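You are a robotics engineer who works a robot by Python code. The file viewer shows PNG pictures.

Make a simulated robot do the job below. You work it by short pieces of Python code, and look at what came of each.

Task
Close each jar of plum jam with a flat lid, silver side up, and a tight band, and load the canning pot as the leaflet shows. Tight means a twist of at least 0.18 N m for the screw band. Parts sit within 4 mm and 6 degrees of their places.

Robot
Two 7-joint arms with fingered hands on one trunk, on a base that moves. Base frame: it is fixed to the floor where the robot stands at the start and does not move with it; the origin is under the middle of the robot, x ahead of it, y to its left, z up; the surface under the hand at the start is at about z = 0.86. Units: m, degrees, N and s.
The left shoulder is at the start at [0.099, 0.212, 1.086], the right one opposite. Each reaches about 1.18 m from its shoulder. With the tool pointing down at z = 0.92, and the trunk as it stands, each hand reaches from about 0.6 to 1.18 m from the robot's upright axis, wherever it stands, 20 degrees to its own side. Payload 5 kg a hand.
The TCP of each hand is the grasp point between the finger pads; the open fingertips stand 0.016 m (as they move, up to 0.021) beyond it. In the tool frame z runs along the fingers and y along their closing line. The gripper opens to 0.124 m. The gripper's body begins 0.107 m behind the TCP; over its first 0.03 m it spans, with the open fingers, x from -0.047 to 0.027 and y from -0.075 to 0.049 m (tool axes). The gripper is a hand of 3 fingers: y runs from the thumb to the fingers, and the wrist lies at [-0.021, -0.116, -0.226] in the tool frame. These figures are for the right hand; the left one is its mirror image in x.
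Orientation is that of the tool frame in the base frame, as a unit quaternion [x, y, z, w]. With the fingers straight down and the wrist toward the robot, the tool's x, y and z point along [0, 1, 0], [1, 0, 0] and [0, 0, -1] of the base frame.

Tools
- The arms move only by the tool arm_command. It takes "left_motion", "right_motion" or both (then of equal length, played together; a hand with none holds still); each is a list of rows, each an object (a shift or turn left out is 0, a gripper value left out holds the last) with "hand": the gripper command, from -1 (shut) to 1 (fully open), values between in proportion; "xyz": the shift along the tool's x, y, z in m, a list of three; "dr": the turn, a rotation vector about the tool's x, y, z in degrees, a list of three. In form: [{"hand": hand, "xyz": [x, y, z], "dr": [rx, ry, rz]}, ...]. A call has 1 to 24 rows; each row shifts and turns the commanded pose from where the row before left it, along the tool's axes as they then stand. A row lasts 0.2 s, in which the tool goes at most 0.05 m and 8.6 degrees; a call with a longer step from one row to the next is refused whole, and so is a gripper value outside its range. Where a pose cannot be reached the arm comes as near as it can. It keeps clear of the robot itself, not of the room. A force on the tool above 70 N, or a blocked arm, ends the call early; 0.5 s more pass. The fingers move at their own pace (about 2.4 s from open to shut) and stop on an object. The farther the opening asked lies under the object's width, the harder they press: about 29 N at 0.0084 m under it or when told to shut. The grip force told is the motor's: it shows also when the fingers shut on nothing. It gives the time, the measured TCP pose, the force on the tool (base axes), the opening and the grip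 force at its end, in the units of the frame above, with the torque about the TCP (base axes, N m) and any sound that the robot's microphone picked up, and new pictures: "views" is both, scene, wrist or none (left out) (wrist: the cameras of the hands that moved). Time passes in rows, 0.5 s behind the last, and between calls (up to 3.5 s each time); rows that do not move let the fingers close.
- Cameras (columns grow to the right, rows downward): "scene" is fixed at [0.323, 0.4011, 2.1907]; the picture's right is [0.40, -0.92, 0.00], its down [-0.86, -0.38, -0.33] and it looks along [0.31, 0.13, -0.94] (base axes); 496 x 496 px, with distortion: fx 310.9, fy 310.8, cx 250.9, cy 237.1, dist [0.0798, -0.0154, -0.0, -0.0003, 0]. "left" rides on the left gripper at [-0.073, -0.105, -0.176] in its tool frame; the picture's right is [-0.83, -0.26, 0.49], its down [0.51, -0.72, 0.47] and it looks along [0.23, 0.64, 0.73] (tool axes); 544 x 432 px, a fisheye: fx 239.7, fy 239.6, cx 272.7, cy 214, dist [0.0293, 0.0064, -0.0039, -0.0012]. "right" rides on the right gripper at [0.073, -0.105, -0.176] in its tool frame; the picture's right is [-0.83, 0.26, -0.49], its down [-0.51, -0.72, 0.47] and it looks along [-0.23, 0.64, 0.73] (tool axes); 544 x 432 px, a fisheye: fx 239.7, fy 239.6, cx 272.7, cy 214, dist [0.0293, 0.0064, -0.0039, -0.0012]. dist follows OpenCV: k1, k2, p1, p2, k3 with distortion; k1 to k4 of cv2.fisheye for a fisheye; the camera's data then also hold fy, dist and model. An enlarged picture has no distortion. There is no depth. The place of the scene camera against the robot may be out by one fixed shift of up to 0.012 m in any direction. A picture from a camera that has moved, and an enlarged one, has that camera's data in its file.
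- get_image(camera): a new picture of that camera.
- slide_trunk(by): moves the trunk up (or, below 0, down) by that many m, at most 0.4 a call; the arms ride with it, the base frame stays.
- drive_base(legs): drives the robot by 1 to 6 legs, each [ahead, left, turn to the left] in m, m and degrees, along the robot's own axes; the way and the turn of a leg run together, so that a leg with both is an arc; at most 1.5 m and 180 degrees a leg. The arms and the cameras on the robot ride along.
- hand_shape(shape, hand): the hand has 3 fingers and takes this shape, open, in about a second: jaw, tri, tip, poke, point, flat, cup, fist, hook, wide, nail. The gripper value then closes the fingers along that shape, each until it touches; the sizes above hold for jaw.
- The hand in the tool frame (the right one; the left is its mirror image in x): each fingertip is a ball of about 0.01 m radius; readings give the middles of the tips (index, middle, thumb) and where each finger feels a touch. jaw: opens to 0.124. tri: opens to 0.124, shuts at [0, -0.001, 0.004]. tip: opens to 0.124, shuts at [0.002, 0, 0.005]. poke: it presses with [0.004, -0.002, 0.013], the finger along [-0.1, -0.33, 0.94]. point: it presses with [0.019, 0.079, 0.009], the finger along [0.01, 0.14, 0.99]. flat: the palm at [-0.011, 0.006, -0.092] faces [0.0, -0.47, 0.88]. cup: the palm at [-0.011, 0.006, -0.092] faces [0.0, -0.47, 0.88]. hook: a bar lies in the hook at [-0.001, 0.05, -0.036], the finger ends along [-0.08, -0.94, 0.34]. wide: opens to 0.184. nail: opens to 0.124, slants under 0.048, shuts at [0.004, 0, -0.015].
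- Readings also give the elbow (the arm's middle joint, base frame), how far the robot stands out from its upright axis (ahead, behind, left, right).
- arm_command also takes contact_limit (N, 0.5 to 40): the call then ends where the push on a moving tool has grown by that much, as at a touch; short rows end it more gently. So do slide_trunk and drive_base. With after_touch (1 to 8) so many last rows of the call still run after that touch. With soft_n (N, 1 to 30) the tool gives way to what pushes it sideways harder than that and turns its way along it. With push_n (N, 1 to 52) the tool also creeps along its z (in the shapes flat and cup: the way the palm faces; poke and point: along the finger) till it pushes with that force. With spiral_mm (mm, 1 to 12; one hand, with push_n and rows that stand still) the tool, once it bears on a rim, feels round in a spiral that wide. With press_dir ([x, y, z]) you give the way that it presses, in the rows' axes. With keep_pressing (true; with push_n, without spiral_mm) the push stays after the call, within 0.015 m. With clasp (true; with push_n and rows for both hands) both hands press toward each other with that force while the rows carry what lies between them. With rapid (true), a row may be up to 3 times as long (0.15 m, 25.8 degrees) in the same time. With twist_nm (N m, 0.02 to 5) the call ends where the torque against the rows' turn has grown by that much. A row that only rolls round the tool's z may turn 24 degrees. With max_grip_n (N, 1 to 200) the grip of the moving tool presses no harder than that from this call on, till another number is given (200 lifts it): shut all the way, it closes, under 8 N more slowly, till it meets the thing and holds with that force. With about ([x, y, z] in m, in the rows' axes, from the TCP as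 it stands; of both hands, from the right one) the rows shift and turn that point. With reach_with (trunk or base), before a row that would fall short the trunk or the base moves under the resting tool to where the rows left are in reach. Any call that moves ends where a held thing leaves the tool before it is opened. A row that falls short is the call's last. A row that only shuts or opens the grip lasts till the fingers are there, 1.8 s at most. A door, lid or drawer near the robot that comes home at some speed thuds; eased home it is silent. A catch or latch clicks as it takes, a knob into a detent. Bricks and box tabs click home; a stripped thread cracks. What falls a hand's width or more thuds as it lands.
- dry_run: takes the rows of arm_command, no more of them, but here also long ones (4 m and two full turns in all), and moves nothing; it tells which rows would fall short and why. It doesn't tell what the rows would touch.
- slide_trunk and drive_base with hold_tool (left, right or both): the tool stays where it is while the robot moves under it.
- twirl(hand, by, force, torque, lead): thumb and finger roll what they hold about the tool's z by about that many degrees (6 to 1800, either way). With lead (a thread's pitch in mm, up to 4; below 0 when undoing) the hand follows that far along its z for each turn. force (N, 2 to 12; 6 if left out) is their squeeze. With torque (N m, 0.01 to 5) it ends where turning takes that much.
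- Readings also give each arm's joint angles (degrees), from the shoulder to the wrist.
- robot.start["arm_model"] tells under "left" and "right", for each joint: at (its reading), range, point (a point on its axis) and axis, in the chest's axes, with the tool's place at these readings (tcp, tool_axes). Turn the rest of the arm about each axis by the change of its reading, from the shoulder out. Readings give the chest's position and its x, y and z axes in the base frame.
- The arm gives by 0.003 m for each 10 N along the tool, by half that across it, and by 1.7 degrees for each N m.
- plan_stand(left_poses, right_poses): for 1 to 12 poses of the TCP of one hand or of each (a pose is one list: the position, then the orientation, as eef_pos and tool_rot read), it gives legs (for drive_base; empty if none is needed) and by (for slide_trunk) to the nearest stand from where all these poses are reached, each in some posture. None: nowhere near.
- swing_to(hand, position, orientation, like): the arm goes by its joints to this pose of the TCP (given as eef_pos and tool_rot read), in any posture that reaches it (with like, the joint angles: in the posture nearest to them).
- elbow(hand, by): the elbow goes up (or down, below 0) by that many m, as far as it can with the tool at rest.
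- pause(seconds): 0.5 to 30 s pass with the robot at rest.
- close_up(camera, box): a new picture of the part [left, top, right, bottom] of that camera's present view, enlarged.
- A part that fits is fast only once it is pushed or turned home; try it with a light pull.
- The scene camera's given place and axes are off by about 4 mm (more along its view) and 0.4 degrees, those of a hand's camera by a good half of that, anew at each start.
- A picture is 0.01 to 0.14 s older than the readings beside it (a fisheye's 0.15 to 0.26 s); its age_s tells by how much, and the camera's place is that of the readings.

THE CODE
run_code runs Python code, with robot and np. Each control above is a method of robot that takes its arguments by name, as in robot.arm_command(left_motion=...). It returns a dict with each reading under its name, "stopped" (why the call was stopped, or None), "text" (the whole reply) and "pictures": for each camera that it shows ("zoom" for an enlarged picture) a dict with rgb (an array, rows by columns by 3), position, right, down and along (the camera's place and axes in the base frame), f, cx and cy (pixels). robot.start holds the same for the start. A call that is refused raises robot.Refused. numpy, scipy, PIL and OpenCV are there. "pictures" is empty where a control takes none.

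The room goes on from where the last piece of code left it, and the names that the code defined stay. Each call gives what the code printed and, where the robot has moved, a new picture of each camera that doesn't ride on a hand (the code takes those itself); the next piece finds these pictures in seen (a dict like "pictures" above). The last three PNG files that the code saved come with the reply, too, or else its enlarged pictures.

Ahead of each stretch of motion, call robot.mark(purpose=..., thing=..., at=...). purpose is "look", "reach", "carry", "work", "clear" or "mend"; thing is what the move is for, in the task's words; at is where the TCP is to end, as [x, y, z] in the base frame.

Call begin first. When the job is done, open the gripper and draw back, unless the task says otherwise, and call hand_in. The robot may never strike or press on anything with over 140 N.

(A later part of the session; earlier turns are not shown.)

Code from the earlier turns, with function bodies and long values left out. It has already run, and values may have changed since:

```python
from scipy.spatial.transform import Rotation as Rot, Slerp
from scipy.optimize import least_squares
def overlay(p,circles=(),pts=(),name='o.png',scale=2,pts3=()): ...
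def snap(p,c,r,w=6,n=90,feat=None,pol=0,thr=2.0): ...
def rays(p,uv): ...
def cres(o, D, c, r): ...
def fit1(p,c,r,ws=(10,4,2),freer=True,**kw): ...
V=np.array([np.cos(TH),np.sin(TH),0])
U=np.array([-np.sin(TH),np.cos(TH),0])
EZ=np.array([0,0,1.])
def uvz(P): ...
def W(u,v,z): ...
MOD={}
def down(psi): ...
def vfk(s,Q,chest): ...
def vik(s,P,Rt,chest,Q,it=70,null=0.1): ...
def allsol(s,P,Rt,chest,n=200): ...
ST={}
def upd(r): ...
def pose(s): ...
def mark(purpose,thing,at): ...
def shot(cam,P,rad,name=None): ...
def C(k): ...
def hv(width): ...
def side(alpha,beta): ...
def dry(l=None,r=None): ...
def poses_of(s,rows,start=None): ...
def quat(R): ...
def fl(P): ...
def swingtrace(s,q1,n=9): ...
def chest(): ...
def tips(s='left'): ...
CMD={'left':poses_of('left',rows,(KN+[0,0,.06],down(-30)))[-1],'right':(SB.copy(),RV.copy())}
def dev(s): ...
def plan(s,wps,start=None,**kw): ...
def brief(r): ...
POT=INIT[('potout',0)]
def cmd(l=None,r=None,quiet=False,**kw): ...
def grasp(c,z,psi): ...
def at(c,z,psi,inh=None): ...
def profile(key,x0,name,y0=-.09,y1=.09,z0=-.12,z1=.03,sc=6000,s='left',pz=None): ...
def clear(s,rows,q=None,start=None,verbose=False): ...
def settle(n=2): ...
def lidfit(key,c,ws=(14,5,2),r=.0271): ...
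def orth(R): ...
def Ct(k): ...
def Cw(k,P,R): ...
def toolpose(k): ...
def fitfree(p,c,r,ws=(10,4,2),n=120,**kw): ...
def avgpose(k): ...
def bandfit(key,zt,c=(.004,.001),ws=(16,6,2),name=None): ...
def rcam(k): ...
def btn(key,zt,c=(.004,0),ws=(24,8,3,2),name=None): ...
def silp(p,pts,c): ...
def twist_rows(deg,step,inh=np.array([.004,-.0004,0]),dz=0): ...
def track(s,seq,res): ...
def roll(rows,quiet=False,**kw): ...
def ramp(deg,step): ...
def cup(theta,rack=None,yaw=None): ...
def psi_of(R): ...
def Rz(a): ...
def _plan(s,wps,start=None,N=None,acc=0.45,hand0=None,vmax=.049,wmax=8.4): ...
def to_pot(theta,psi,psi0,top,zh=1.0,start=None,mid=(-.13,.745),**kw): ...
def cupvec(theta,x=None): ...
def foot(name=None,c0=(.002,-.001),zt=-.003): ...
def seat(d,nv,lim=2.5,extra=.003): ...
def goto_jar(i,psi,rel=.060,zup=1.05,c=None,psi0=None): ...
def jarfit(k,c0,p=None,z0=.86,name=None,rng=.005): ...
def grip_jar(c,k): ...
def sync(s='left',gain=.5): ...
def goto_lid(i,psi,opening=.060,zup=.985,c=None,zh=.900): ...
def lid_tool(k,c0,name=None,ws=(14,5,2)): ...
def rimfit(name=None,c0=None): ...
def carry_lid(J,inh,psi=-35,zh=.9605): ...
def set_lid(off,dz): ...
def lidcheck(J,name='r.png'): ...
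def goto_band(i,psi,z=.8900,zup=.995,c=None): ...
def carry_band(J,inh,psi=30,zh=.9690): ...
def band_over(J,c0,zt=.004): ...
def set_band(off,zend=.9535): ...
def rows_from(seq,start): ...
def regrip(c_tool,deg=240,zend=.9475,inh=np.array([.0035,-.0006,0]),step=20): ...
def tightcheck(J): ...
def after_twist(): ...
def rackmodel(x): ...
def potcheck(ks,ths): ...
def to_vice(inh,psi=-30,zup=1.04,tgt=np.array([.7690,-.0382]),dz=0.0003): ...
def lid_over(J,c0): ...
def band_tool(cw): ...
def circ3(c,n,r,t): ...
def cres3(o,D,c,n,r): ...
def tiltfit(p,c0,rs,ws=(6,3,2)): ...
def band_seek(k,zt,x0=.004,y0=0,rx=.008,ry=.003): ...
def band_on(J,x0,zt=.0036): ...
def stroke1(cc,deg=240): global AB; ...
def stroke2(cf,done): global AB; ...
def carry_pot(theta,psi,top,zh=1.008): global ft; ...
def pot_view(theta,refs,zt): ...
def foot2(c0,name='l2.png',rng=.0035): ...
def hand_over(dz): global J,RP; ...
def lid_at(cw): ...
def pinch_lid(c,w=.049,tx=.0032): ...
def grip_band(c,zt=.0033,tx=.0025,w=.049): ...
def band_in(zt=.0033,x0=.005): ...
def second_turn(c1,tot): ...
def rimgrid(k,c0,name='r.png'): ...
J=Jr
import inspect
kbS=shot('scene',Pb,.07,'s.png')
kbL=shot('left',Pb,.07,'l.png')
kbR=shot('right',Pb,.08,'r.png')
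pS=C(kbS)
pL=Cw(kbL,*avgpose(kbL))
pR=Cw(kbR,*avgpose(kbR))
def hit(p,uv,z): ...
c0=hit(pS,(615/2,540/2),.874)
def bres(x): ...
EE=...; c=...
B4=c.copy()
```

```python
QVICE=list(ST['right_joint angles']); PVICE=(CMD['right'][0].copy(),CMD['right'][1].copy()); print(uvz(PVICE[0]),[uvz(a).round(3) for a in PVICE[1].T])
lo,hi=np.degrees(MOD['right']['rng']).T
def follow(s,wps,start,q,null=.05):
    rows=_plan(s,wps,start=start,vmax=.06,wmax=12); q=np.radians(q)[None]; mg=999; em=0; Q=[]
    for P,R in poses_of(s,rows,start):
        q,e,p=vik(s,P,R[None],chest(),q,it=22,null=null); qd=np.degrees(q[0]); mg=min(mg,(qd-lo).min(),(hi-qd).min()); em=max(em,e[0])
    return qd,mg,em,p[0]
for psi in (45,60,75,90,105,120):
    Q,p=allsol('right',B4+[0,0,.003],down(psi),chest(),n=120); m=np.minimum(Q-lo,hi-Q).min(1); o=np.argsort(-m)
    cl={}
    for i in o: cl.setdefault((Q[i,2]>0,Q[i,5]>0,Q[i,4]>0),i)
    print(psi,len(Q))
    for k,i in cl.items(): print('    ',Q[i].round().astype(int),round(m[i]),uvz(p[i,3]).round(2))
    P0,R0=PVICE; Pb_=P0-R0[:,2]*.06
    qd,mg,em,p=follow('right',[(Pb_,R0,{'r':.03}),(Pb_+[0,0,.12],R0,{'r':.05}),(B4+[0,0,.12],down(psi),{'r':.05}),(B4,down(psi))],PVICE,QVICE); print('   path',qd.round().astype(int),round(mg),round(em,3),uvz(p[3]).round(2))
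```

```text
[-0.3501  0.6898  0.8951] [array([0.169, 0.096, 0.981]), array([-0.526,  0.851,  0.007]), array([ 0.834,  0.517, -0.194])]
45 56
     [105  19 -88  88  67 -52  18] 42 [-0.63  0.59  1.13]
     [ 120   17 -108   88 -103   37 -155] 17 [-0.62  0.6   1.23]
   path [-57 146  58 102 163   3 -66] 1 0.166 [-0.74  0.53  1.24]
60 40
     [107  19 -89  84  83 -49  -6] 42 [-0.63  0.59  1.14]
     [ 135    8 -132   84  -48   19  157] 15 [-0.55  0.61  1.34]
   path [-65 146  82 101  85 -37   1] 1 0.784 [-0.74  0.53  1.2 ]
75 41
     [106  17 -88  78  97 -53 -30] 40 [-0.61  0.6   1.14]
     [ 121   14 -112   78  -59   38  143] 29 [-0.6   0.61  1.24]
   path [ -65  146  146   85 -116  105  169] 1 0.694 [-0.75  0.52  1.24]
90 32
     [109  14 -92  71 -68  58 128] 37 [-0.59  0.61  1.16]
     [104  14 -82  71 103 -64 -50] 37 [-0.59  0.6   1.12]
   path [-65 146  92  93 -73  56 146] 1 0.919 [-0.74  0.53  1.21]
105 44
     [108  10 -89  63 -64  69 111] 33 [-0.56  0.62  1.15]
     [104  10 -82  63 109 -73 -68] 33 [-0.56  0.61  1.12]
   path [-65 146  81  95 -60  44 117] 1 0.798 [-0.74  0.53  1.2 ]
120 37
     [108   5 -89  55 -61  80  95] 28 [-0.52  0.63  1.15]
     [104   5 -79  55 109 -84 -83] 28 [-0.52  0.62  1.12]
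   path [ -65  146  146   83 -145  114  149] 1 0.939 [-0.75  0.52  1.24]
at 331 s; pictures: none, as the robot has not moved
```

```python
Q,p=allsol('right',PVICE[0],PVICE[1],chest(),n=300); m=np.minimum(Q-lo,hi-Q).min(1); o=np.argsort(p[:,3,2]); 
cl={}
for i in o: cl.setdefault((Q[i,0]>30,Q[i,2]>0,Q[i,5]>0,Q[i,4]>0,round(p[i,3,2]*10)),i)
for k,i in sorted(cl.items()): print('    ',Q[i].round().astype(int),round(m[i]),uvz(p[i,3]).round(2),'wr',uvz(p[i,5]).round(2))
swingtrace('right',[106,17,-88,78,97,-53,-30])
def face(az,el,roll):
    """tool z along table azimuth az (from +V toward +U), el below horizontal; roll 0: tool y horizontal away from robot side"""
    a=np.radians(az); z=(V*np.cos(a)+U*np.sin(a))*np.cos(np.radians(el))-EZ*np.sin(np.radians(el))
    up=EZ-z*(EZ@z); up/=np.linalg.norm(up); y=Rot.from_rotvec(z*np.radians(roll)).apply(up); return np.c_[np.cross(y,z),y,z]
print(U,V)
M=W(-.28,.88,1.05)
for s,az in (('right',90),('left',-90)):
  for roll_ in range(-180,180,30):
    Q,p=allsol(s,M,face(az,0,roll_),chest(),n=60)
    if len(Q)==0: print(s,roll_,'none'); continue
    m=np.minimum(Q-lo,hi-Q).min(1)+ np.minimum(0,(p[:,3,2]-1.1)*300); i=np.argmax(m); print(s,roll_,'y',uvz(face(az,0,roll_)[:,1]).round(1),Q[i].round().astype(int),round(m[i]),uvz(p[i,3]).round(2),'wr',uvz(p[i,5]).round(2))
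```

```text
[ 22  38 -27 132  -1 -26 114] 12 [-0.71  0.1   0.84] wr [-0.48  0.47  0.92]
     [ 12   7  -5 132  40 -40  52] 12 [-0.47  0.06  0.76] wr [-0.48  0.47  0.92]
     [  12   10   -6  132 -142   38 -124] 12 [-0.5   0.06  0.76] wr [-0.48  0.47  0.92]
     [ -55  141   28  132  -46  -75 -144] 6 [-0.78  0.49  1.24] wr [-0.48  0.47  0.92]
     [-59 136  33 132 133  71  32] 7 [-0.81  0.46  1.22] wr [-0.48  0.47  0.92]
     [  97   58 -117  132  -47  -55 -165] 7 [-0.86  0.35  1.11] wr [-0.48  0.47  0.92]
     [ 49  58 -62 132 143  36 -13] 12 [-0.83  0.21  0.97] wr [-0.48  0.47  0.92]
     [ 77  61 -94 132 135  46   5] 12 [-0.86  0.29  1.05] wr [-0.48  0.47  0.92]
[-0.35  0.69  0.89] wr [-0.48  0.47  0.92] elb [-0.81  0.45  1.21] tilt 79
[-0.55  0.74  0.91] wr [-0.65  0.51  0.96] elb [-0.88  0.33  1.29] tilt 64
[-0.72  0.73  0.91] wr [-0.78  0.49  0.98] elb [-0.91  0.2   1.29] tilt 55
[-0.8   0.7   0.86] wr [-0.84  0.46  0.95] elb [-0.91  0.11  1.21] tilt 50
[-0.76  0.71  0.79] wr [-0.83  0.49  0.89] elb [-0.89  0.1   1.09] tilt 48
[-0.62  0.78  0.74] wr [-0.75  0.59  0.84] elb [-0.85  0.18  0.99] tilt 48
[-0.43  0.85  0.75] wr [-0.62  0.72  0.87] elb [-0.79  0.33  0.96] tilt 43
[-0.26  0.88  0.8 ] wr [-0.46  0.84  0.96] elb [-0.71  0.48  1.01] tilt 28
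[-0.17  0.9   0.87] wr [-0.29  0.9   1.1 ] elb [-0.61  0.59  1.13] tilt 0
[-0.4115  0.9114  0.    ] [0.9114 0.4115 0.    ]
right -180 y [ 0. -0. -1.] [114  39 -92  90 -46  55 -66] 54 [-0.77  0.5   1.2 ] wr [-0.51  0.86  1.17]
right -150 y [ 0.  -0.5 -0.9] [115  32 -94  77 -32  75 -52] 40 [-0.73  0.54  1.21] wr [-0.51  0.92  1.16]
right -120 y [ 0.  -0.9 -0.5] [113  26 -95  64 -19  92 -34] 23 [-0.68  0.57  1.19] wr [-0.51  0.97  1.13]
right -90 y [ 0. -1.  0.] [108  21 -91  54  -7 103 -10] 12 [-0.65  0.58  1.15] wr [-0.51  1.    1.07]
right -60 y [ 0.  -0.9  0.5] [101  20 -84  51   3 104  18] 10 [-0.64  0.58  1.1 ] wr [-0.51  0.99  1.01]
right -30 y [ 0.  -0.5  0.9] [ 106   22 -104   57 -149  -96 -147] 15 [-0.66  0.57  1.12] wr [-0.51  0.96  0.96]
right 0 y [0. 0. 1.] [ 95  29 -88  69  30  76  58] 27 [-0.7   0.52  1.06] wr [-0.51  0.9   0.93]
right 30 y [-0.   0.5  0.9] [ 97  36 -93  82  44  57  71] 48 [-0.74  0.5   1.08] wr [-0.51  0.84  0.94]
right 60 y [-0.   0.9  0.5] [ 105   41 -103   94 -118  -39  -99] 44 [-0.78  0.48  1.13] wr [-0.51  0.79  0.97]
right 90 y [-0.  1.  0.] [106  45 -99 101  62  15 105] 43 [-0.8   0.46  1.15] wr [-0.51  0.76  1.03]
right 120 y [-0.   0.9 -0.5] [ 99  46 -82 103 107 -18  82] 41 [-0.8   0.44  1.12] wr [-0.51  0.77  1.09]
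right 150 y [-0.   0.5 -0.9] [103  43 -80  99 112 -40 104] 45 [-0.79  0.47  1.14] wr [-0.51  0.8   1.14]
left -180 y [ 0.  0. -1.] [ 99  54 -73 103 -66  52 -44] 41 [0.29 0.59 1.14] wr [-0.05  0.86  1.17]
left -150 y [ 0.   0.5 -0.9] [109  58 -90 111  95 -27 130] 33 [0.32 0.57 1.18] wr [-0.05  0.8   1.14]
left -120 y [-0.   0.9 -0.5] [ 128   56 -121  115  -28  -12 -128] 26 [0.31 0.58 1.26] wr [-0.05  0.77  1.09]
left -90 y [0. 1. 0.] [ 93  58 -84 113 124  15  39] 31 [0.32 0.55 1.11] wr [-0.05  0.76  1.03]
left -60 y [0.  0.9 0.5] [ 94  55 -91 106  81  34  55] 38 [0.3  0.57 1.11] wr [-0.05  0.79  0.97]
left -30 y [-0.   0.5  0.9] [ 94  51 -92  95  59  52  50] 47 [0.28 0.59 1.09] wr [-0.05  0.84  0.94]
left 0 y [0. 0. 1.] [  97   46  -95   84 -136  -69 -141] 28 [0.24 0.62 1.1 ] wr [-0.05  0.9   0.93]
left 30 y [ 0.  -0.5  0.9] [ 95  42 -85  75  23  79  29] 31 [0.22 0.63 1.08] wr [-0.05  0.96  0.96]
left 60 y [-0.  -0.9  0.5] [ 99  40 -84  71   7  86  12] 29 [0.2  0.64 1.1 ] wr [-0.05  0.99  1.01]
left 90 y [-0. -1.  0.] [106  42 -89  74  -6  85 -10] 30 [0.21 0.65 1.15] wr [-0.05  1.    1.07]
left 120 y [ 0.  -0.9 -0.5] [102  45 -77  81 -29  79 -21] 36 [0.23 0.63 1.14] wr [-0.05  0.97  1.13]
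left 150 y [-0.  -0.5 -0.9] [111  50 -88  92 -39  62 -40] 52 [0.27 0.62 1.19] wr [-0.05  0.92  1.16]
at 331 s; pictures: none, as the robot has not moved
```

```python
def swingcheck(q0,q1,n=25):
    Q=np.radians(np.linspace(q0,q1,n)); p,R,pts,_=vfk('right',Q,chest()); a,b=p[0],p[-1]; t=np.clip((p-a)@(b-a)/((b-a)@(b-a)),0,1); d=np.linalg.norm(p-a-np.outer(t,b-a),axis=1).max()
    return d,min(a[2],b[2])-p[:,2].min(),p[:,2].min()
P0,R0=PVICE; Pb_=P0-R0[:,2]*.06
res=[]
for uA in (-.5,-.6,-.7,-.78):
  for vA in (.55,.65,.75):
    for zA in (1.02,1.12,1.22):
      for al,be in ((58,11),(30,30),(45,45),(10,20)):
        RA=side(al,be); PA_=W(uA,vA,zA)
        qA,mg,em,p=follow('right',[(Pb_,R0,{'r':.03}),(PA_,RA)],PVICE,QVICE)
        if em>.002 or mg<3: continue
        res.append((uA,vA,zA,al,be,qA,mg))
print(len(res))
Bs=[]
for zB in (1.0,1.06):
  for uB,vB,RB in ((-.176,.909,down(60)),(-.3,.88,down(55)),(-.4,.86,side(55,65))):
    Q,p=allsol('right',W(uB,vB,zB),RB,chest(),n=80)
    for q_,p_ in zip(Q,p):
        if q_[0]>60 and p_[3,2]>1.1: Bs.append((uB,vB,zB,q_))
out=[]
for a in res:
    for b in Bs[::3]:
        d,sk,zm=swingcheck(a[5],b[3],n=13); out.append((max(d/.2,sk/.05),d,sk,zm,a,b))
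out.sort(key=lambda x:x[0])
seen_=set()
for o in out:
    k=(o[4][0],o[5][0])
    if k in seen_: continue
    seen_.add(k); print(np.round(o[:4],2),o[4][:5],o[4][5].round().astype(int),o[5][:3],o[5][3].round().astype(int))
```

```text
39
[0.16 0.03 0.   1.  ] (-0.7, 0.75, 1.22, 58, 11) [ 74  93 -46 117 127 -10  48] (-0.3, 0.88, 1.0) [119  34 -91  96  92 -52  -3]
[0.18 0.04 0.   1.  ] (-0.78, 0.75, 1.12, 58, 11) [ 23  65  16 106 111 -32  42] (-0.3, 0.88, 1.0) [119  34 -91  96  92 -52  -3]
[0.32 0.06 0.   1.06] (-0.7, 0.75, 1.22, 58, 11) [ 74  93 -46 117 127 -10  48] (-0.176, 0.909, 1.06) [115  19 -79  85  88 -63  -4]
[0.39 0.03 0.02 1.04] (-0.78, 0.75, 1.12, 58, 11) [ 23  65  16 106 111 -32  42] (-0.4, 0.86, 1.06) [119  45 -87 118  51 -77 110]
[0.39 0.08 0.   1.  ] (-0.78, 0.75, 1.12, 58, 11) [ 23  65  16 106 111 -32  42] (-0.176, 0.909, 1.0) [109  19 -78  86  84 -62  -5]
[0.42 0.06 0.02 1.04] (-0.7, 0.75, 1.22, 58, 11) [ 74  93 -46 117 127 -10  48] (-0.4, 0.86, 1.06) [119  45 -87 118  51 -77 110]
[0.43 0.08 0.02 0.98] (-0.6, 0.65, 1.12, 58, 11) [ 42 108 -38 136 110  22  62] (-0.3, 0.88, 1.0) [119  34 -91  96  92 -52  -3]
[0.44 0.09 0.02 1.04] (-0.6, 0.65, 1.12, 58, 11) [ 42 108 -38 136 110  22  62] (-0.176, 0.909, 1.06) [ 148   11 -128   85  -39   30  156]
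[0.69 0.12 0.03 1.03] (-0.5, 0.75, 1.22, 58, 11) [  8 123   9 135 146  29  47] (-0.4, 0.86, 1.06) [119  45 -87 118  51 -77 110]
[0.7  0.14 0.   1.02] (-0.5, 0.65, 1.02, 58, 11) [-16 106   5 140 125  40  36] (-0.176, 0.909, 1.06) [ 148   11 -128   85  -39   30  156]
[0.73 0.1  0.04 1.02] (-0.6, 0.75, 1.22, 58, 11) [ 20 110  -1 127 130  13  55] (-0.4, 0.86, 1.06) [119  45 -87 118  51 -77 110]
[0.73 0.15 0.   1.02] (-0.5, 0.65, 1.02, 58, 11) [-16 106   5 140 125  40  36] (-0.3, 0.88, 1.06) [ 147   27 -123   95  -56   34  166]
at 331 s; pictures: none, as the robot has not moved
```

```python
def potclear(p):
    m=9
    for a,b,rad in [(p[3],p[5],lambda t:.062+.02*np.sin(np.pi*min(1,max(0,(t-.25)/.65)))),(p[1],p[3],lambda t:.07)]:
        for t in np.linspace(0,1,15):
            x=a+(b-a)*t; dr=max(0,np.linalg.norm(x[:2]-POT)-.135); m=min(m,np.hypot(dr,max(0,x[2]-.995))-rad(t))
    return m
qR0=[107,19,-89,84,83,-49,-6]; sR=(B4+[0,0,.003],down(60)); qL0=ST['left_joint angles']
for M_,az,el in (((-.30,.88,1.02),90,0),((-.30,.86,1.04),90,-10),((-.27,.88,1.05),90,-15),((-.33,.85,1.02),90,0)):
  for rr in (60,75,90):
    M=W(*M_); RR=face(az,el,rr); RL=RR@Rot.from_euler('y',180,degrees=True).as_matrix(); 
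    c=[RL@Rot.from_euler('z',a,degrees=True).as_matrix() for a in (90,-90)]; RL=min(c,key=lambda R:R[2,1])
    qr,mr,er,pr=follow('right',[(sR[0]+[0,0,.05],sR[1],{'r':.03}),(M,RR)],sR,qR0)
    Wt=W(-.02,.82,1.12)
    ql,ml,el_,pl=follow('left',[(Wt,RL),(M,RL)],CMD['left'],qL0)
    q2,m2,e2,p2=follow('left',[(M-RL[:,2]*.04,RL,{'r':.02}),(np.r_[J,1.0],down(30))],(M,RL),ql)
    print(M_,el,rr,'R',qr.round().astype(int),round(mr),round(er,3),'wr',uvz(pr[5]).round(2),'| L',ql.round().astype(int),round(ml),round(el_,3),'pot',round(potclear(pl),3),'| back',q2.round().astype(int),round(m2),round(e2,3),'turn',round(np.degrees(Rot.from_matrix(sR[1].T@RR).magnitude())),round(np.degrees(Rot.from_matrix(down(30).T@RL).magnitude())))
```

```text
(-0.3, 0.88, 1.02) 0 60 R [ 56  22 -27  91 129 -38 -20] 34 0.0 wr [-0.53  0.79  0.94] | L [ 94  55 -74 110  86 -33 132] 21 0.0 pot 0.035 | back [ 129   19 -100  123   72 -108  141] 7 0.0 turn 94 94
(-0.3, 0.88, 1.02) 0 75 R [ 60  30 -36  96 124 -28   2] 39 0.0 wr [-0.53  0.77  0.97] | L [ 95  53 -73 107  99 -42 133] 20 0.0 pot 0.045 | back [ 130   18 -102  123   73 -107  141] 8 0.0 turn 98 98
(-0.3, 0.88, 1.02) 0 90 R [ 69  38 -49  99 117 -21  28] 42 0.0 wr [-0.53  0.76  1.  ] | L [ 96  51 -72 102 111 -50 136] 20 0.0 pot 0.052 | back [ 131   18 -103  123   74 -105  142] 10 0.0 turn 104 104
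(-0.3, 0.86, 1.04) -10 60 R [ 51  17 -21  93 132 -39 -21] 30 0.0 wr [-0.51  0.77  0.93] | L [ 98  55 -73 114  79 -46 140] 20 0.0 pot 0.076 | back [ 129   19 -100  123   72 -108  141] 7 0.0 turn 103 85
(-0.3, 0.86, 1.04) -10 75 R [ 54  25 -29  98 127 -30   1] 35 0.0 wr [-0.51  0.75  0.95] | L [101  53 -74 111  92 -52 144] 20 0.0 pot 0.089 | back [ 130   18 -102  123   73 -106  141] 9 0.0 turn 107 90
(-0.3, 0.86, 1.04) -10 90 R [ 60  34 -40 101 123 -22  24] 40 0.0 wr [-0.52  0.74  0.98] | L [103  51 -75 106 104 -58 147] 20 0.0 pot 0.099 | back [ 132   18 -104  123   74 -105  142] 10 0.0 turn 112 97
(-0.27, 0.88, 1.05) -15 60 R [ 52  10 -20  90 131 -40 -21] 31 0.0 wr [-0.47  0.79  0.92] | L [101  56 -73 112  83 -52 136] 20 0.0 pot 0.097 | back [ 128   19 -100  123   72 -108  141] 7 0.0 turn 108 80
(-0.27, 0.88, 1.05) -15 75 R [ 54  18 -28  95 127 -30  -1] 35 0.0 wr [-0.47  0.77  0.94] | L [104  54 -74 108  94 -58 141] 20 0.0 pot 0.111 | back [ 131   18 -102  123   73 -106  142] 9 0.0 turn 112 86
(-0.27, 0.88, 1.05) -15 90 R [ 60  27 -38  98 123 -22  23] 39 0.0 wr [-0.48  0.76  0.97] | L [106  52 -76 103 104 -64 146] 19 0.0 pot 0.121 | back [ 132   18 -104  123   74 -104  142] 11 0.0 turn 116 93
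(-0.33, 0.85, 1.02) 0 60 R [ 53  26 -25  95 131 -38 -20] 32 0.0 wr [-0.56  0.76  0.94] | L [ 92  53 -73 114  76 -34 142] 21 0.0 pot 0.034 | back [ 128   19 -100  123   72 -109  141] 6 0.0 turn 94 94
(-0.33, 0.85, 1.02) 0 75 R [ 57  34 -34 100 127 -29   1] 36 0.0 wr [-0.56  0.74  0.97] | L [ 96  52 -74 111  93 -40 141] 20 0.0 pot 0.046 | back [ 130   18 -102  123   73 -106  141] 9 0.0 turn 98 98
(-0.33, 0.85, 1.02) 0 90 R [ 65  42 -46 103 120 -22  26] 41 0.0 wr [-0.56  0.73  1.  ] | L [ 97  51 -74 106 107 -47 142] 20 0.0 pot 0.052 | back [ 132   18 -103  123   74 -105  142] 10 0.0 turn 104 104
at 331 s; pictures: none, as the robot has not moved
```

```python
M=W(-.30,.86,1.05); RR=face(90,-10,90); RL=RR@Rot.from_euler('y',180,degrees=True).as_matrix(); RL=min([RL@Rot.from_euler('z',a,degrees=True).as_matrix() for a in (90,-90)],key=lambda R:R[2,1])
print([uvz(a).round(2) for a in RL.T])
Wt=W(-.02,.80,1.13)
P0,R0=CMD['right']; Pb_=P0-R0[:,2]*.065
# thumb side 1.2 deg lower
Rg=down(62)@Rot.from_euler('x',-1.2,degrees=True).as_matrix(); print('thumb dz',(Rg@[0,-.04,0])[2])
Pg=np.r_[B4[:2],.894]-Rg@[-.0025,0,0]
for A_,RA in (((-.6,.70,1.16),side(58,25)),((-.55,.72,1.18),side(58,40)),((-.68,.72,1.18),side(58,20))):
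    wps=[(Pb_,R0,{'r':.03,'v':.035}),(W(*A_),RA,{'r':.12}),(Pg+[0,0,.11],Rg,{'r':.06,'hand':hv(.074)}),(Pg,Rg,{'v':.03})]
    rr_=plan('right',wps,vmax=.07,wmax=10)
    ll=plan('left',[(Wt,RL,{'hand':hv(.078)})],vmax=.07,wmax=10); print(len(rr_),len(ll))
    qd,mg,em,p=follow('right',wps,CMD['right'],QVICE); print(qd.round(),mg,em)
    if len(rr_)<=24: dry(ll+[{}]*(len(rr_)-len(ll)),rr_)
```

```text
[array([ 0., -1., -0.]), array([ 0.17,  0.  , -0.98]), array([-0.98, -0.  , -0.17])]
thumb dz -0.0008376967953342783
21 13
[ -65.  146.  146.   89.   62. -107.  -14.] 1.1459155902616374 0.6640825143094431
21 rows; ['right hand would fall short: row 16, 17, 18, 19, 20, 21 (row 16: joint 2 at its end (1 is at the shoulder); short by 0.028 m and 6.0 degrees; another posture of the arm reaches the last pose; with reach_with the robot looks for a place from which the rows are in reach)']
21 13
[-65. 146. 124.  92.  83. -91.  -4.] 1.1459155902616374 0.7920629777509575
21 rows; ['right hand would fall short: row 13, 16, 17, 18, 19, 20, 21 (row 13: joint 2, 5 at its end (1 is at the shoulder); short by 0.041 m and 9.0 degrees; another posture of the arm reaches the last pose; with reach_with the robot looks for a place from which the rows are in reach)']
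22 13
[ -65.  146.  135.   90.   78. -100.   -7.] 1.1459155902616374 0.7156889909686592
22 rows; ['right hand would fall short: row 17, 18, 19, 20, 21, 22 (row 17: joint 2 at its end (1 is at the shoulder); short by 0.025 m and 5.0 degrees; another posture of the arm reaches the last pose; with reach_with the robot looks for a place from which the rows are in reach)']
at 331 s; pictures: scene
```

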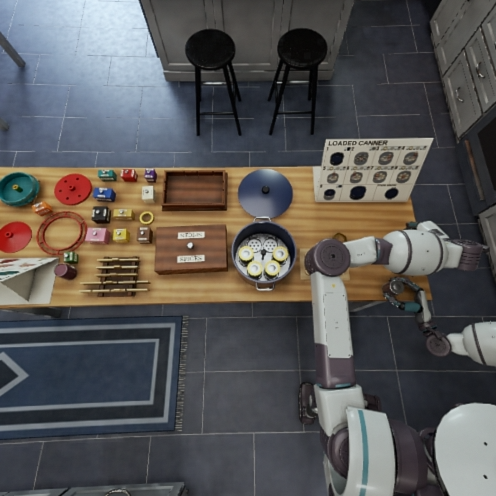

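```python
Hov=np.r_[B4[:2],1.0]; Rg=down(62)
Q,p=allsol('right',Hov,Rg,chest(),n=200); QB=[q_ for q_,p_ in zip(Q,p) if q_[0]>60 and p_[3,2]>1.1 and q_[5]<0]; print(len(QB))
out=[]
for uA in (-.5,-.6,-.7):
  for vA in (.62,.70,.78):
    for zA in (1.02,1.12,1.22):
      for al,be in ((58,11),(45,25),(58,35)):
        RA=side(al,be); PA_=W(uA,vA,zA); sc=[]
        for nl in (0,.05):
            qA,mg,em,p=follow('right',[(Pb_,R0,{'r':.03}),(PA_,RA)],PVICE,QVICE,null=nl)
            if em>.002 or mg<2: sc.append((9,qA,None)); continue
            c=[(max(d/.2,sk/.05),qA,qb) for qb in QB[:12] for d,sk,zm in [swingcheck(qA,qb,13)]]; sc.append(min(c,key=lambda x:x[0]))
        out.append((max(sc[0][0],sc[1][0]),uA,vA,zA,al,be,sc))
out.sort(key=lambda x:x[0])
for o in out[:10]: print(np.round(o[:6],2),[(round(s[0],2),s[1].round().astype(int).tolist()) for s in o[6]],o[6][0][2].round())
```

```text
20
[ 0.52 -0.7   0.62  1.12 58.   35.  ] [(np.float64(0.52), [65, 114, -50, 130, 118, -8, 47]), (np.float64(0.51), [72, 112, -55, 130, 108, -11, 55])] [119.  19. -91.  85.  95. -52.  -8.]
[ 0.59 -0.6   0.7   1.22 58.   11.  ] [(np.float64(0.38), [45, 105, -23, 133, 150, 8, 32]), (np.float64(0.59), [38, 110, -20, 133, 128, 12, 56])] [119.  19. -91.  85.  95. -52.  -8.]
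[ 0.7  -0.6   0.7   1.12 58.   35.  ] [(np.float64(0.52), [22, 123, -12, 133, 161, 13, 17]), (np.float64(0.7), [19, 129, -13, 133, 140, 16, 41])] [119.  19. -91.  85.  95. -52.  -8.]
[ 0.7  -0.7   0.7   1.22 58.   35.  ] [(np.float64(0.69), [39, 122, -19, 122, 154, -9, 25]), (np.float64(0.7), [44, 115, -19, 122, 122, -14, 54])] [119.  19. -91.  85.  95. -52.  -8.]
[ 0.71 -0.5   0.7   1.12 58.   11.  ] [(np.float64(0.61), [-5, 105, 13, 140, 148, 30, 25]), (np.float64(0.71), [-1, 113, 6, 140, 139, 35, 38])] [115.  19. -86.  85.  91. -56.  -7.]
[ 0.73 -0.7   0.7   1.12 58.   35.  ] [(np.float64(0.54), [34, 115, -23, 123, 145, -2, 25]), (np.float64(0.73), [35, 114, -23, 123, 121, -3, 49])] [119.  19. -91.  85.  95. -52.  -8.]
[ 0.78 -0.7   0.78  1.22 58.   11.  ] [(np.float64(0.65), [14, 96, 11, 114, 146, -7, 31]), (np.float64(0.78), [4, 93, 24, 114, 128, -9, 47])] [119.  19. -91.  85.  95. -52.  -8.]
[ 0.8  -0.7   0.7   1.12 45.   25.  ] [(np.float64(0.39), [36, 114, -28, 130, 156, 17, 22]), (np.float64(0.8), [27, 122, -25, 130, 136, 23, 47])] [118.  19. -90.  85.  94. -53.  -7.]
[ 0.89 -0.6   0.78  1.22 58.   11.  ] [(np.float64(0.75), [7, 106, 14, 124, 150, 9, 34]), (np.float64(0.89), [10, 112, 8, 124, 130, 13, 57])] [119.  19. -91.  85.  95. -52.  -8.]
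[ 0.94 -0.7   0.78  1.22 58.   35.  ] [(np.float64(0.89), [21, 122, -3, 113, 156, -8, 25]), (np.float64(0.94), [21, 116, 2, 113, 124, -12, 54])] [119.  19. -91.  85.  95. -52.  -8.]
at 331 s; pictures: none, as the robot has not moved
```

```python
PA_=W(-.6,.70,1.12); RA=side(58,35)
P0,R0=CMD['right']; Pb_=P0-R0[:,2]*.07
ll=plan('left',[(W(-.40,.85,1.04),CMD['left'][1],{'r':.04,'hand':hv(.078)}),(Wt,RL)]); rr_=plan('right',[(Pb_,R0,{'r':.03,'v':.03}),(PA_,RA,{'hand':hv(.074)})],N=len(ll))
print(len(ll),len(rr_)); ll=ll+[{}]*(len(rr_)-len(ll)); clear('left',ll)
L=[{}]+ll; Rr=[{'hand':hv(.09)}]+rr_
d=dry(L,Rr)
assert 'short' not in d['text']
mark('mend','dropped screw band, lying upside down',B4); r=cmd(L,Rr)
qA=ST['right_joint angles']; c=sorted([(max(d/.2,sk/.05),d,sk,tuple(qb.round())) for qb in QB for d,sk,zm in [swingcheck(qA,qb)]]); print(c[:4])
```

```text
16 16
16 rows: pot clearance 0.191, joint margin 18, err 0.000, end q [107  81 -71 111 125 -71 125] elb [0.43 0.42 1.22]
17 rows; ['every row is in reach']
 dev left [-0.2 -6.5 -3.3] [-0.86 -0.31  0.13]
 resync left
 dev right [-3.1 -0.1 -0.7] [-0.17  0.05  0.05]
t 336.8 stopped: None
  l uvz [-0.0202  0.7935  1.1267] psi 85.1 F [-0.1, -0.5, 0.4] T [-0.02, 0.03, -0.04] w 0.0781 g 0.1 q [103  82 -68 112 125 -70 125] elb [0.43 0.41 1.22]
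  r uvz [-0.6031  0.6999  1.1193] psi -32.0 F [0.4, 0.1, 0.0] T [0.02, -0.01, 0.0] w 0.0729 g 0.1 q [ 20 127 -13 133 143  15  37] elb [-0.83  0.17  1.5 ]
   left joints allow a turn about the tool's z of : [70.0, -70.0]
   right joints allow a turn about the tool's z of : [30.0, -30.0]
[(np.float64(0.653746431075567), np.float64(0.1307492862151134), np.float64(0.02571129448292675), (np.float64(121.0), np.float64(19.0), np.float64(-95.0), np.float64(85.0), np.float64(98.0), np.float64(-50.0), np.float64(-8.0))), (np.float64(0.656833417600416), np.float64(0.1313666835200832), np.float64(0.028282643893801085), (np.float64(119.0), np.float64(19.0), np.float64(-91.0), np.float64(85.0), np.float64(95.0), np.float64(-52.0), np.float64(-8.0))), (np.float64(0.6581876587036198), np.float64(0.13163753174072398), np.float64(0.029447630555295756), (np.float64(118.0), np.float64(19.0), np.float64(-90.0), np.float64(85.0), np.float64(94.0), np.float64(-53.0), np.float64(-7.0))), (np.float64(0.6586886559122724), np.float64(0.1317377311824545), np.float64(0.0298824686834529), (np.float64(117.0), np.float64(19.0), np.float64(-89.0), np.float64(85.0), np.float64(94.0), np.float64(-54.0), np.float64(-7.0)))]
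at 337 s; pictures: scene
```

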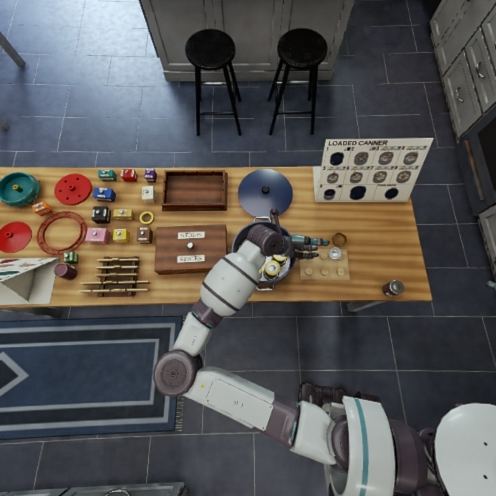

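```python
qb=[117,19,-89,85,94,-54,-7]; swingtrace('right',qb)
Rg=down(62)@Rot.from_euler('x',-1.2,degrees=True).as_matrix()
if (Rg@[0,-.04,0])[2]>0: Rg=down(62)@Rot.from_euler('x',1.2,degrees=True).as_matrix()
print('thumb dz',(Rg@[0,-.04,0])[2])
Pg=np.r_[B4[:2],.894]-Rg@[-.0025,0,0]; Hov=np.r_[Pg[:2],1.0]
mark('mend','dropped screw band, lying upside down',Hov)
r=upd(robot.swing_to(hand='right',position=fl(Hov),orientation=quat(Rg),like=qb)); CMD['right']=(Hov,Rg); brief(r); print(dev('right'))
kr=shot('right',B4,.07,'r.png'); ks=shot('scene',B4,.07)
p=Cw(kr,*avgpose(kr)); c,e,rms=fitfree(p,B4,.0302,ws=(12,6,3)); print(uvz(c),len(e),rms); overlay(p,[(B4,.0305),(B4-[0,0,.013],.022)],name='r.png')
```

```text
[-0.6   0.7   1.12] wr [-0.71  0.5   1.23] elb [-0.83  0.17  1.5 ] tilt 55
[-0.67  0.7   1.11] wr [-0.78  0.49  1.21] elb [-0.87  0.11  1.41] tilt 58
[-0.69  0.71  1.08] wr [-0.81  0.5   1.16] elb [-0.9   0.09  1.3 ] tilt 60
[-0.66  0.74  1.03] wr [-0.81  0.55  1.11] elb [-0.91  0.13  1.19] tilt 60
[-0.59  0.79  0.99] wr [-0.76  0.63  1.07] elb [-0.9   0.21  1.12] tilt 58
[-0.47  0.84  0.97] wr [-0.68  0.72  1.07] elb [-0.86  0.32  1.08] tilt 52
[-0.35  0.87  0.97] wr [-0.56  0.8   1.1 ] elb [-0.8   0.43  1.09] tilt 40
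[-0.25  0.89  0.98] wr [-0.43  0.85  1.16] elb [-0.73  0.53  1.14] tilt 23
[-0.17  0.91  1.  ] wr [-0.28  0.87  1.23] elb [-0.63  0.6   1.22] tilt 1
thumb dz -0.0008376967953342783
t 343.7 stopped: None
  l uvz [-0.0204  0.7936  1.1265] psi 85.2 F [-0.1, -0.6, 0.2] T [0.0, -0.01, 0.02] w 0.0781 g 0.1 q [103  82 -68 112 125 -70 125] elb [0.43 0.41 1.22]
  r uvz [-0.176   0.9063  0.9997] psi 61.9 F [0.8, 0.1, 0.0] T [0.01, -0.01, 0.05] w 0.0729 g 0.0 q [114  20 -85  86  90 -55  -7] elb [-0.64  0.59  1.2 ]
(array([-1.4, -0.6, -0.3]), array([ 0.16,  0.02, -0.08]))
[-0.1774  0.9099  0.8675] 97 0.5496101694936031
at 344 s; pictures: scene, r.png
```

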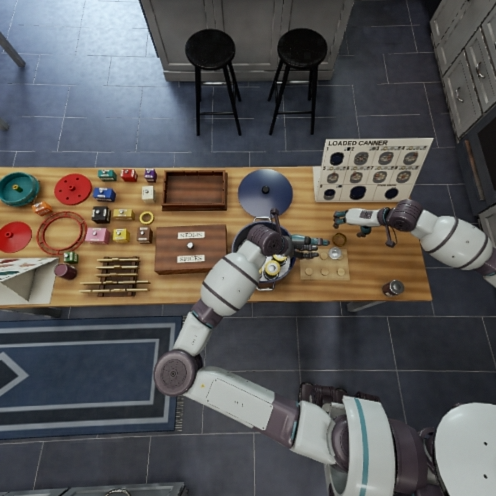

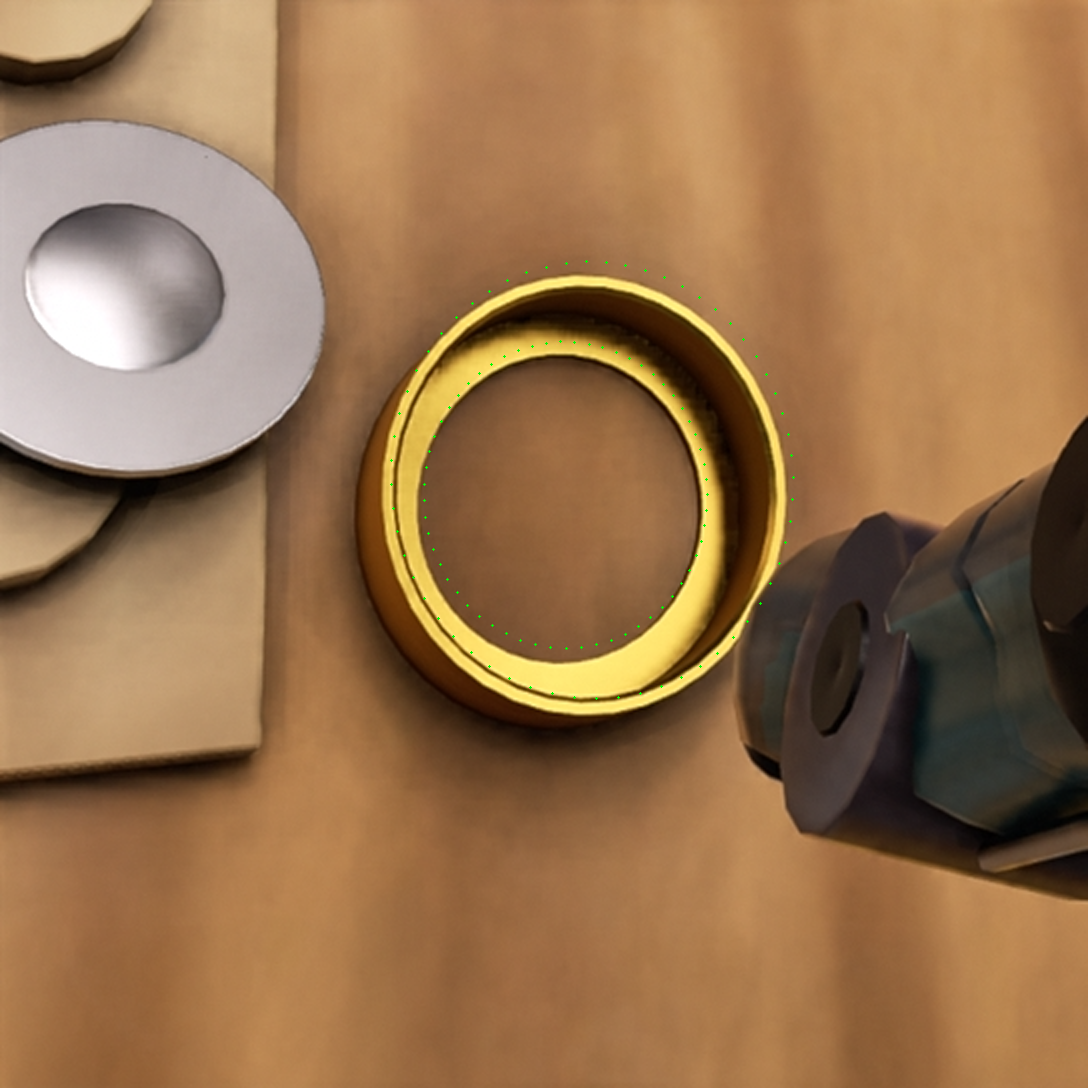

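```python
kL2r=shot('right',W(-.15,.845,.874),.045); PL2r=avgpose(kL2r)
c1,_,e,rms=fit1(p,B4+[0,0,-.013]-U*.002,.022,ws=(10,4,2),freer=False,n=120); c2,_,e2,rms2=fit1(p,np.r_[c1[:2],.874],.0305,ws=(4,2),freer=False,n=120); print(uvz(c1),len(e),rms,uvz(c2),len(e2),rms2)
sync('right',.5); Pg=np.r_[(c1[:2]+c2[:2]+B4[:2])/3,.893]-Rg@[-.0025,0,0]
rows=plan('right',[(Pg,Rg,{'v':.03})])+settle(); mark('mend','dropped screw band, lying upside down',Pg); r=cmd(None,rows)
def upband(name='r.png',z0=None):
    k=shot('right',pose('right')[0]+pose('right')[1][:,2]*.015,.052); P,R=avgpose(k); c0=R.T@(B4-P) if z0 is None else np.array(z0); p=Ct(k)
    a,e,rms=fitfree(p,c0+[0,0,.0128],.022,ws=(24,8,3,2)); b,e2,rms2=fitfree(p,a-[0,0,.0128],.0305,ws=(8,3,2))
    a2,_,e3,r3=fit1(p,c0+[0,0,.0128],.022,ws=(24,8,3,2),freer=False,n=120); b2,_,e4,r4=fit1(p,a2-[0,0,.0128],.0305,ws=(8,3,2),freer=False,n=120)
    print('by pose',(c0*1000).round(1),'flange',(a*1000).round(1),len(e),round(rms,2),(a2*1000).round(1),'rim',(b*1000).round(1),len(e2),round(rms2,2),(b2*1000).round(1))
    overlay(p,[(a,.022),(b,.0305)],pts=np.vstack([e,e2]),pts3=ST['right_fingertips'],name=name); return a,b,k
a,b,k=upband(); print(ST['right_fingertips'],tips('right'))
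```

```text
[-0.1777  0.9079  0.861 ] 120 0.14648773589268108 [-0.1778  0.9077  0.874 ] 115 0.5148201012040173
 dev right [1.6 0.8 0.7] [ 0.16  0.02 -0.08]
t 345.3 stopped: None
  l uvz [-0.0202  0.7936  1.1265] psi 85.2 F [-0.1, -0.6, 0.5] T [-0.01, 0.02, 0.03] w 0.0781 g 0.0 q [103  82 -68 112 125 -70 125] elb [0.43 0.41 1.22]
  r uvz [-0.1743  0.9068  0.8937] psi 61.9 F [0.1, -0.2, 0.4] T [0.0, -0.01, -0.02] w 0.0729 g 0.1 q [108  20 -89  84  86 -49  -9] elb [-0.63  0.59  1.15]
   left_mean force : [0.17, 0.01, 0.0]
   right_mean force : [-0.01, -0.08, -0.3]
   right joints allow a turn about the tool's z of : [180.0, -150.0]
by pose [-2.3 -0.2 20.1] flange [-2.6 -0.4 32.1] 113 0.47 [-3.   0.1 32.9] rim [-3.6  1.8 23.3] 88 0.52 [-2.9  0.3 20.1]
[[0.0092, 0.0471, 0.0047], [-0.0161, 0.0471, 0.0046], [0.0001, -0.0471, 0.0036]] [[0.8921 0.262  0.89  ]
 [0.9174 0.2603 0.89  ]
 [0.895  0.1674 0.8892]]
at 345 s; pictures: scene, r.png
```

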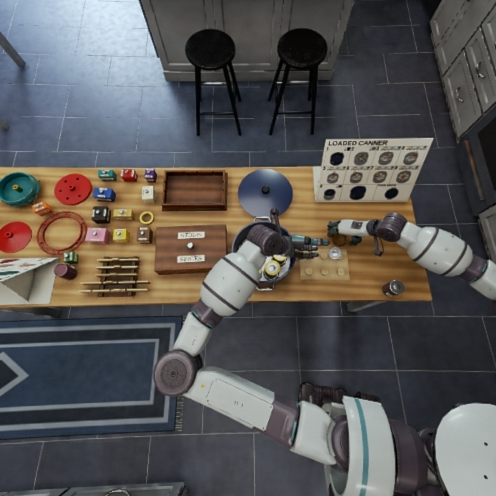

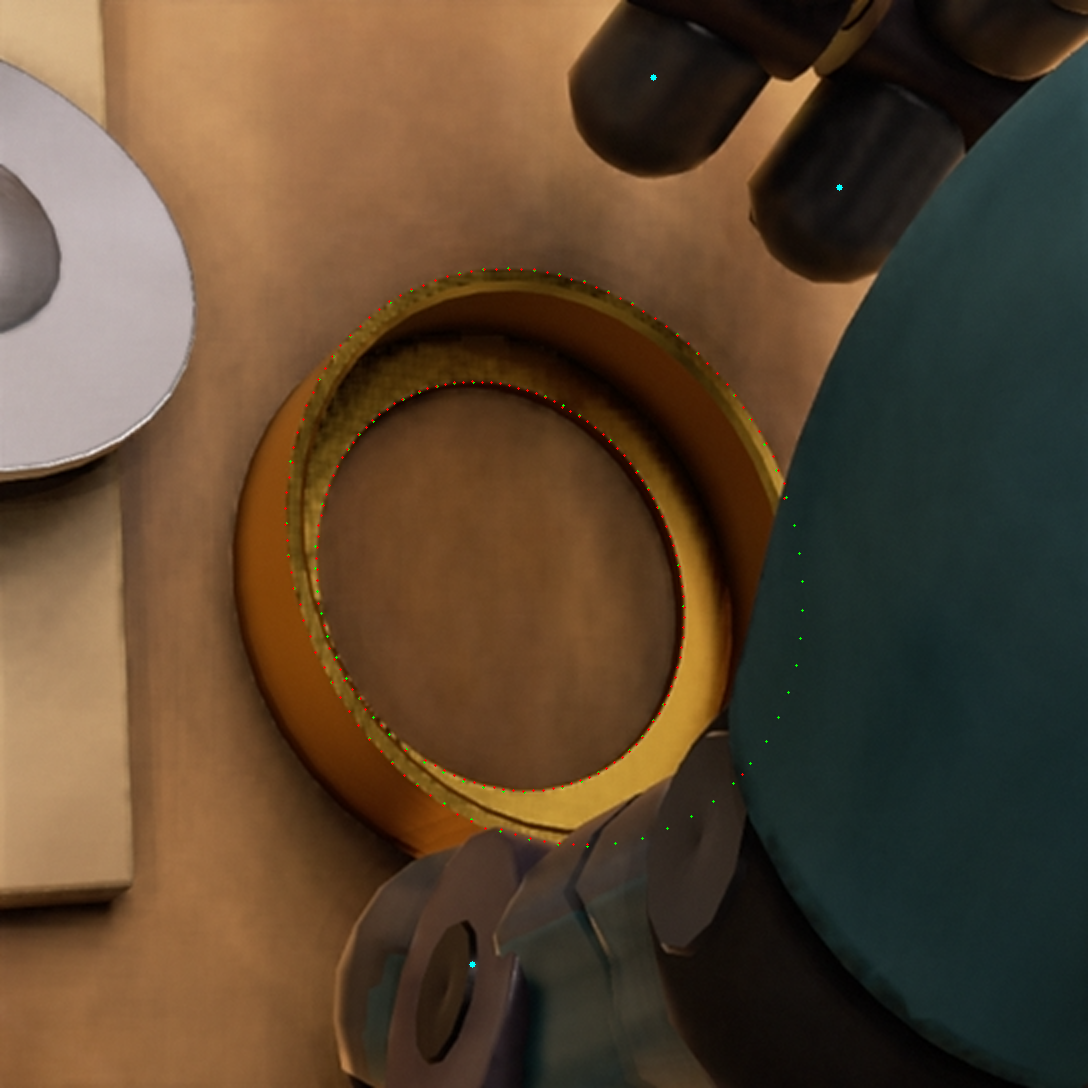

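```python
sync('right',.4); P0,R0=CMD['right']
rows=plan('right',[(P0+R0@[-.0002,.0002,0]-EZ*.0182,R0,{'v':.005})])
r=cmd(None,rows+settle(),contact_limit=2.5); a,b,k=upband(); print(ST['right_fingertips'],tips('right'))
```

```text
dev right [-0.4  0.8  0. ] [ 0.1   0.01 -0.05]
t 346.9 stopped: stopped in row 6 (right hand): the force on the tool changed by as much as was asked; the commanded pose now lies on the row's line, as far along as the tool got
  l uvz [-0.0204  0.7935  1.1265] psi 85.2 F [-0.5, 0.1, 1.2] T [0.02, -0.01, 0.01] w 0.0781 g 0.1 q [103  82 -68 112 125 -70 125] elb [0.43 0.41 1.22]
  r uvz [-0.1756  0.9074  0.876 ] psi 61.9 F [1.0, 0.5, 0.4] T [0.02, 0.03, -0.02] w 0.0729 g 0.0 q [106  19 -89  83  85 -48 -10] elb [-0.63  0.59  1.14]
   left_mean force : [0.23, -0.54, -0.14]
   right_mean force : [-0.6, 0.73, 2.34]
   right joints allow a turn about the tool's z of : [180.0, -150.0]
   stopped in row 6 (right hand) : the force on the tool changed by as much as was asked; the commanded pose now lies on the row's line, as far along as the tool got
by pose [-1.7  0.4  2.5] flange [-2.3 -0.9 16.3] 112 0.45 [-1.9 -1.5 15.3] rim [-3.1  0.8  6.5] 78 0.48 [-2.2 -1.   2.5]
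[[0.0092, 0.0471, 0.0047], [-0.0161, 0.0471, 0.0046], [0.0001, -0.0471, 0.0036]] [[0.8932 0.2611 0.8723]
 [0.9185 0.2594 0.8723]
 [0.8961 0.1665 0.8715]]
at 347 s; pictures: scene, r.png
```

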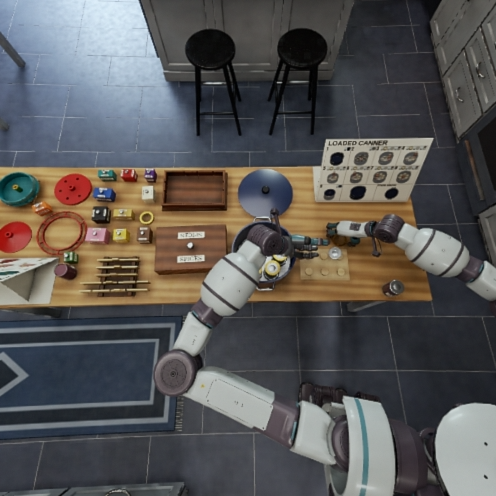

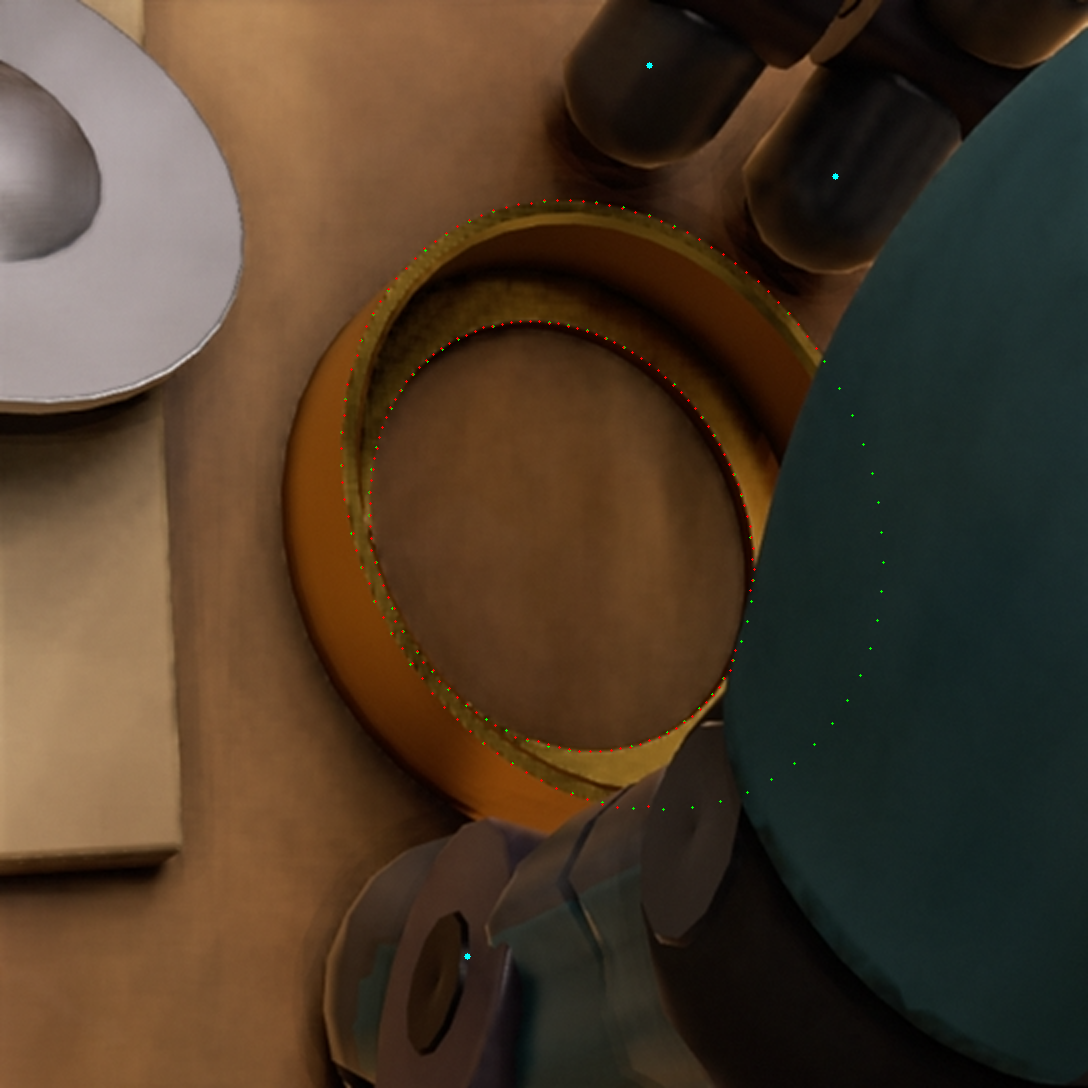

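```python
r=cmd(None,[{'hand':hv(.0545)}]+settle(2)); print(ST['right_fingertips']); a,b,k=upband()
```

```text
dev right [1.3 1.3 1.5] [ 0.1   0.01 -0.05]
t 348.6 stopped: None
  l uvz [-0.0202  0.7934  1.1266] psi 85.2 F [0.0, -0.1, 0.2] T [-0.01, 0.01, -0.04] w 0.0781 g 0.1 q [103  82 -68 112 125 -70 125] elb [0.43 0.41 1.22]
  r uvz [-0.1739  0.9079  0.8775] psi 61.9 F [-0.2, 0.5, 1.5] T [0.0, -0.01, 0.04] w 0.0527 g 1.7 q [106  19 -89  83  85 -48 -10] elb [-0.63  0.59  1.14]
   left_mean force : [0.18, 0.06, -0.05]
   right_mean force : [-0.19, 0.02, 0.63]
   right_touch : [[0.006, 0.0296, 0.0055], [-0.0128, 0.0294, 0.0056], [0.0007, -0.0313, 0.0063]]
   right joints allow a turn about the tool's z of : [180.0, -150.0]
[[0.0089, 0.0384, 0.0062], [-0.0156, 0.0361, 0.0045], [0.0002, -0.0379, 0.004]]
by pose [-2.  -1.3  3.9] flange [-3.2  2.1 19.2] 102 0.56 [-2.4  0.5 16.7] rim [-5.4  4.4 11.8] 52 0.52 [-2.6  0.8  3.9]
at 349 s; pictures: scene, r.png
```

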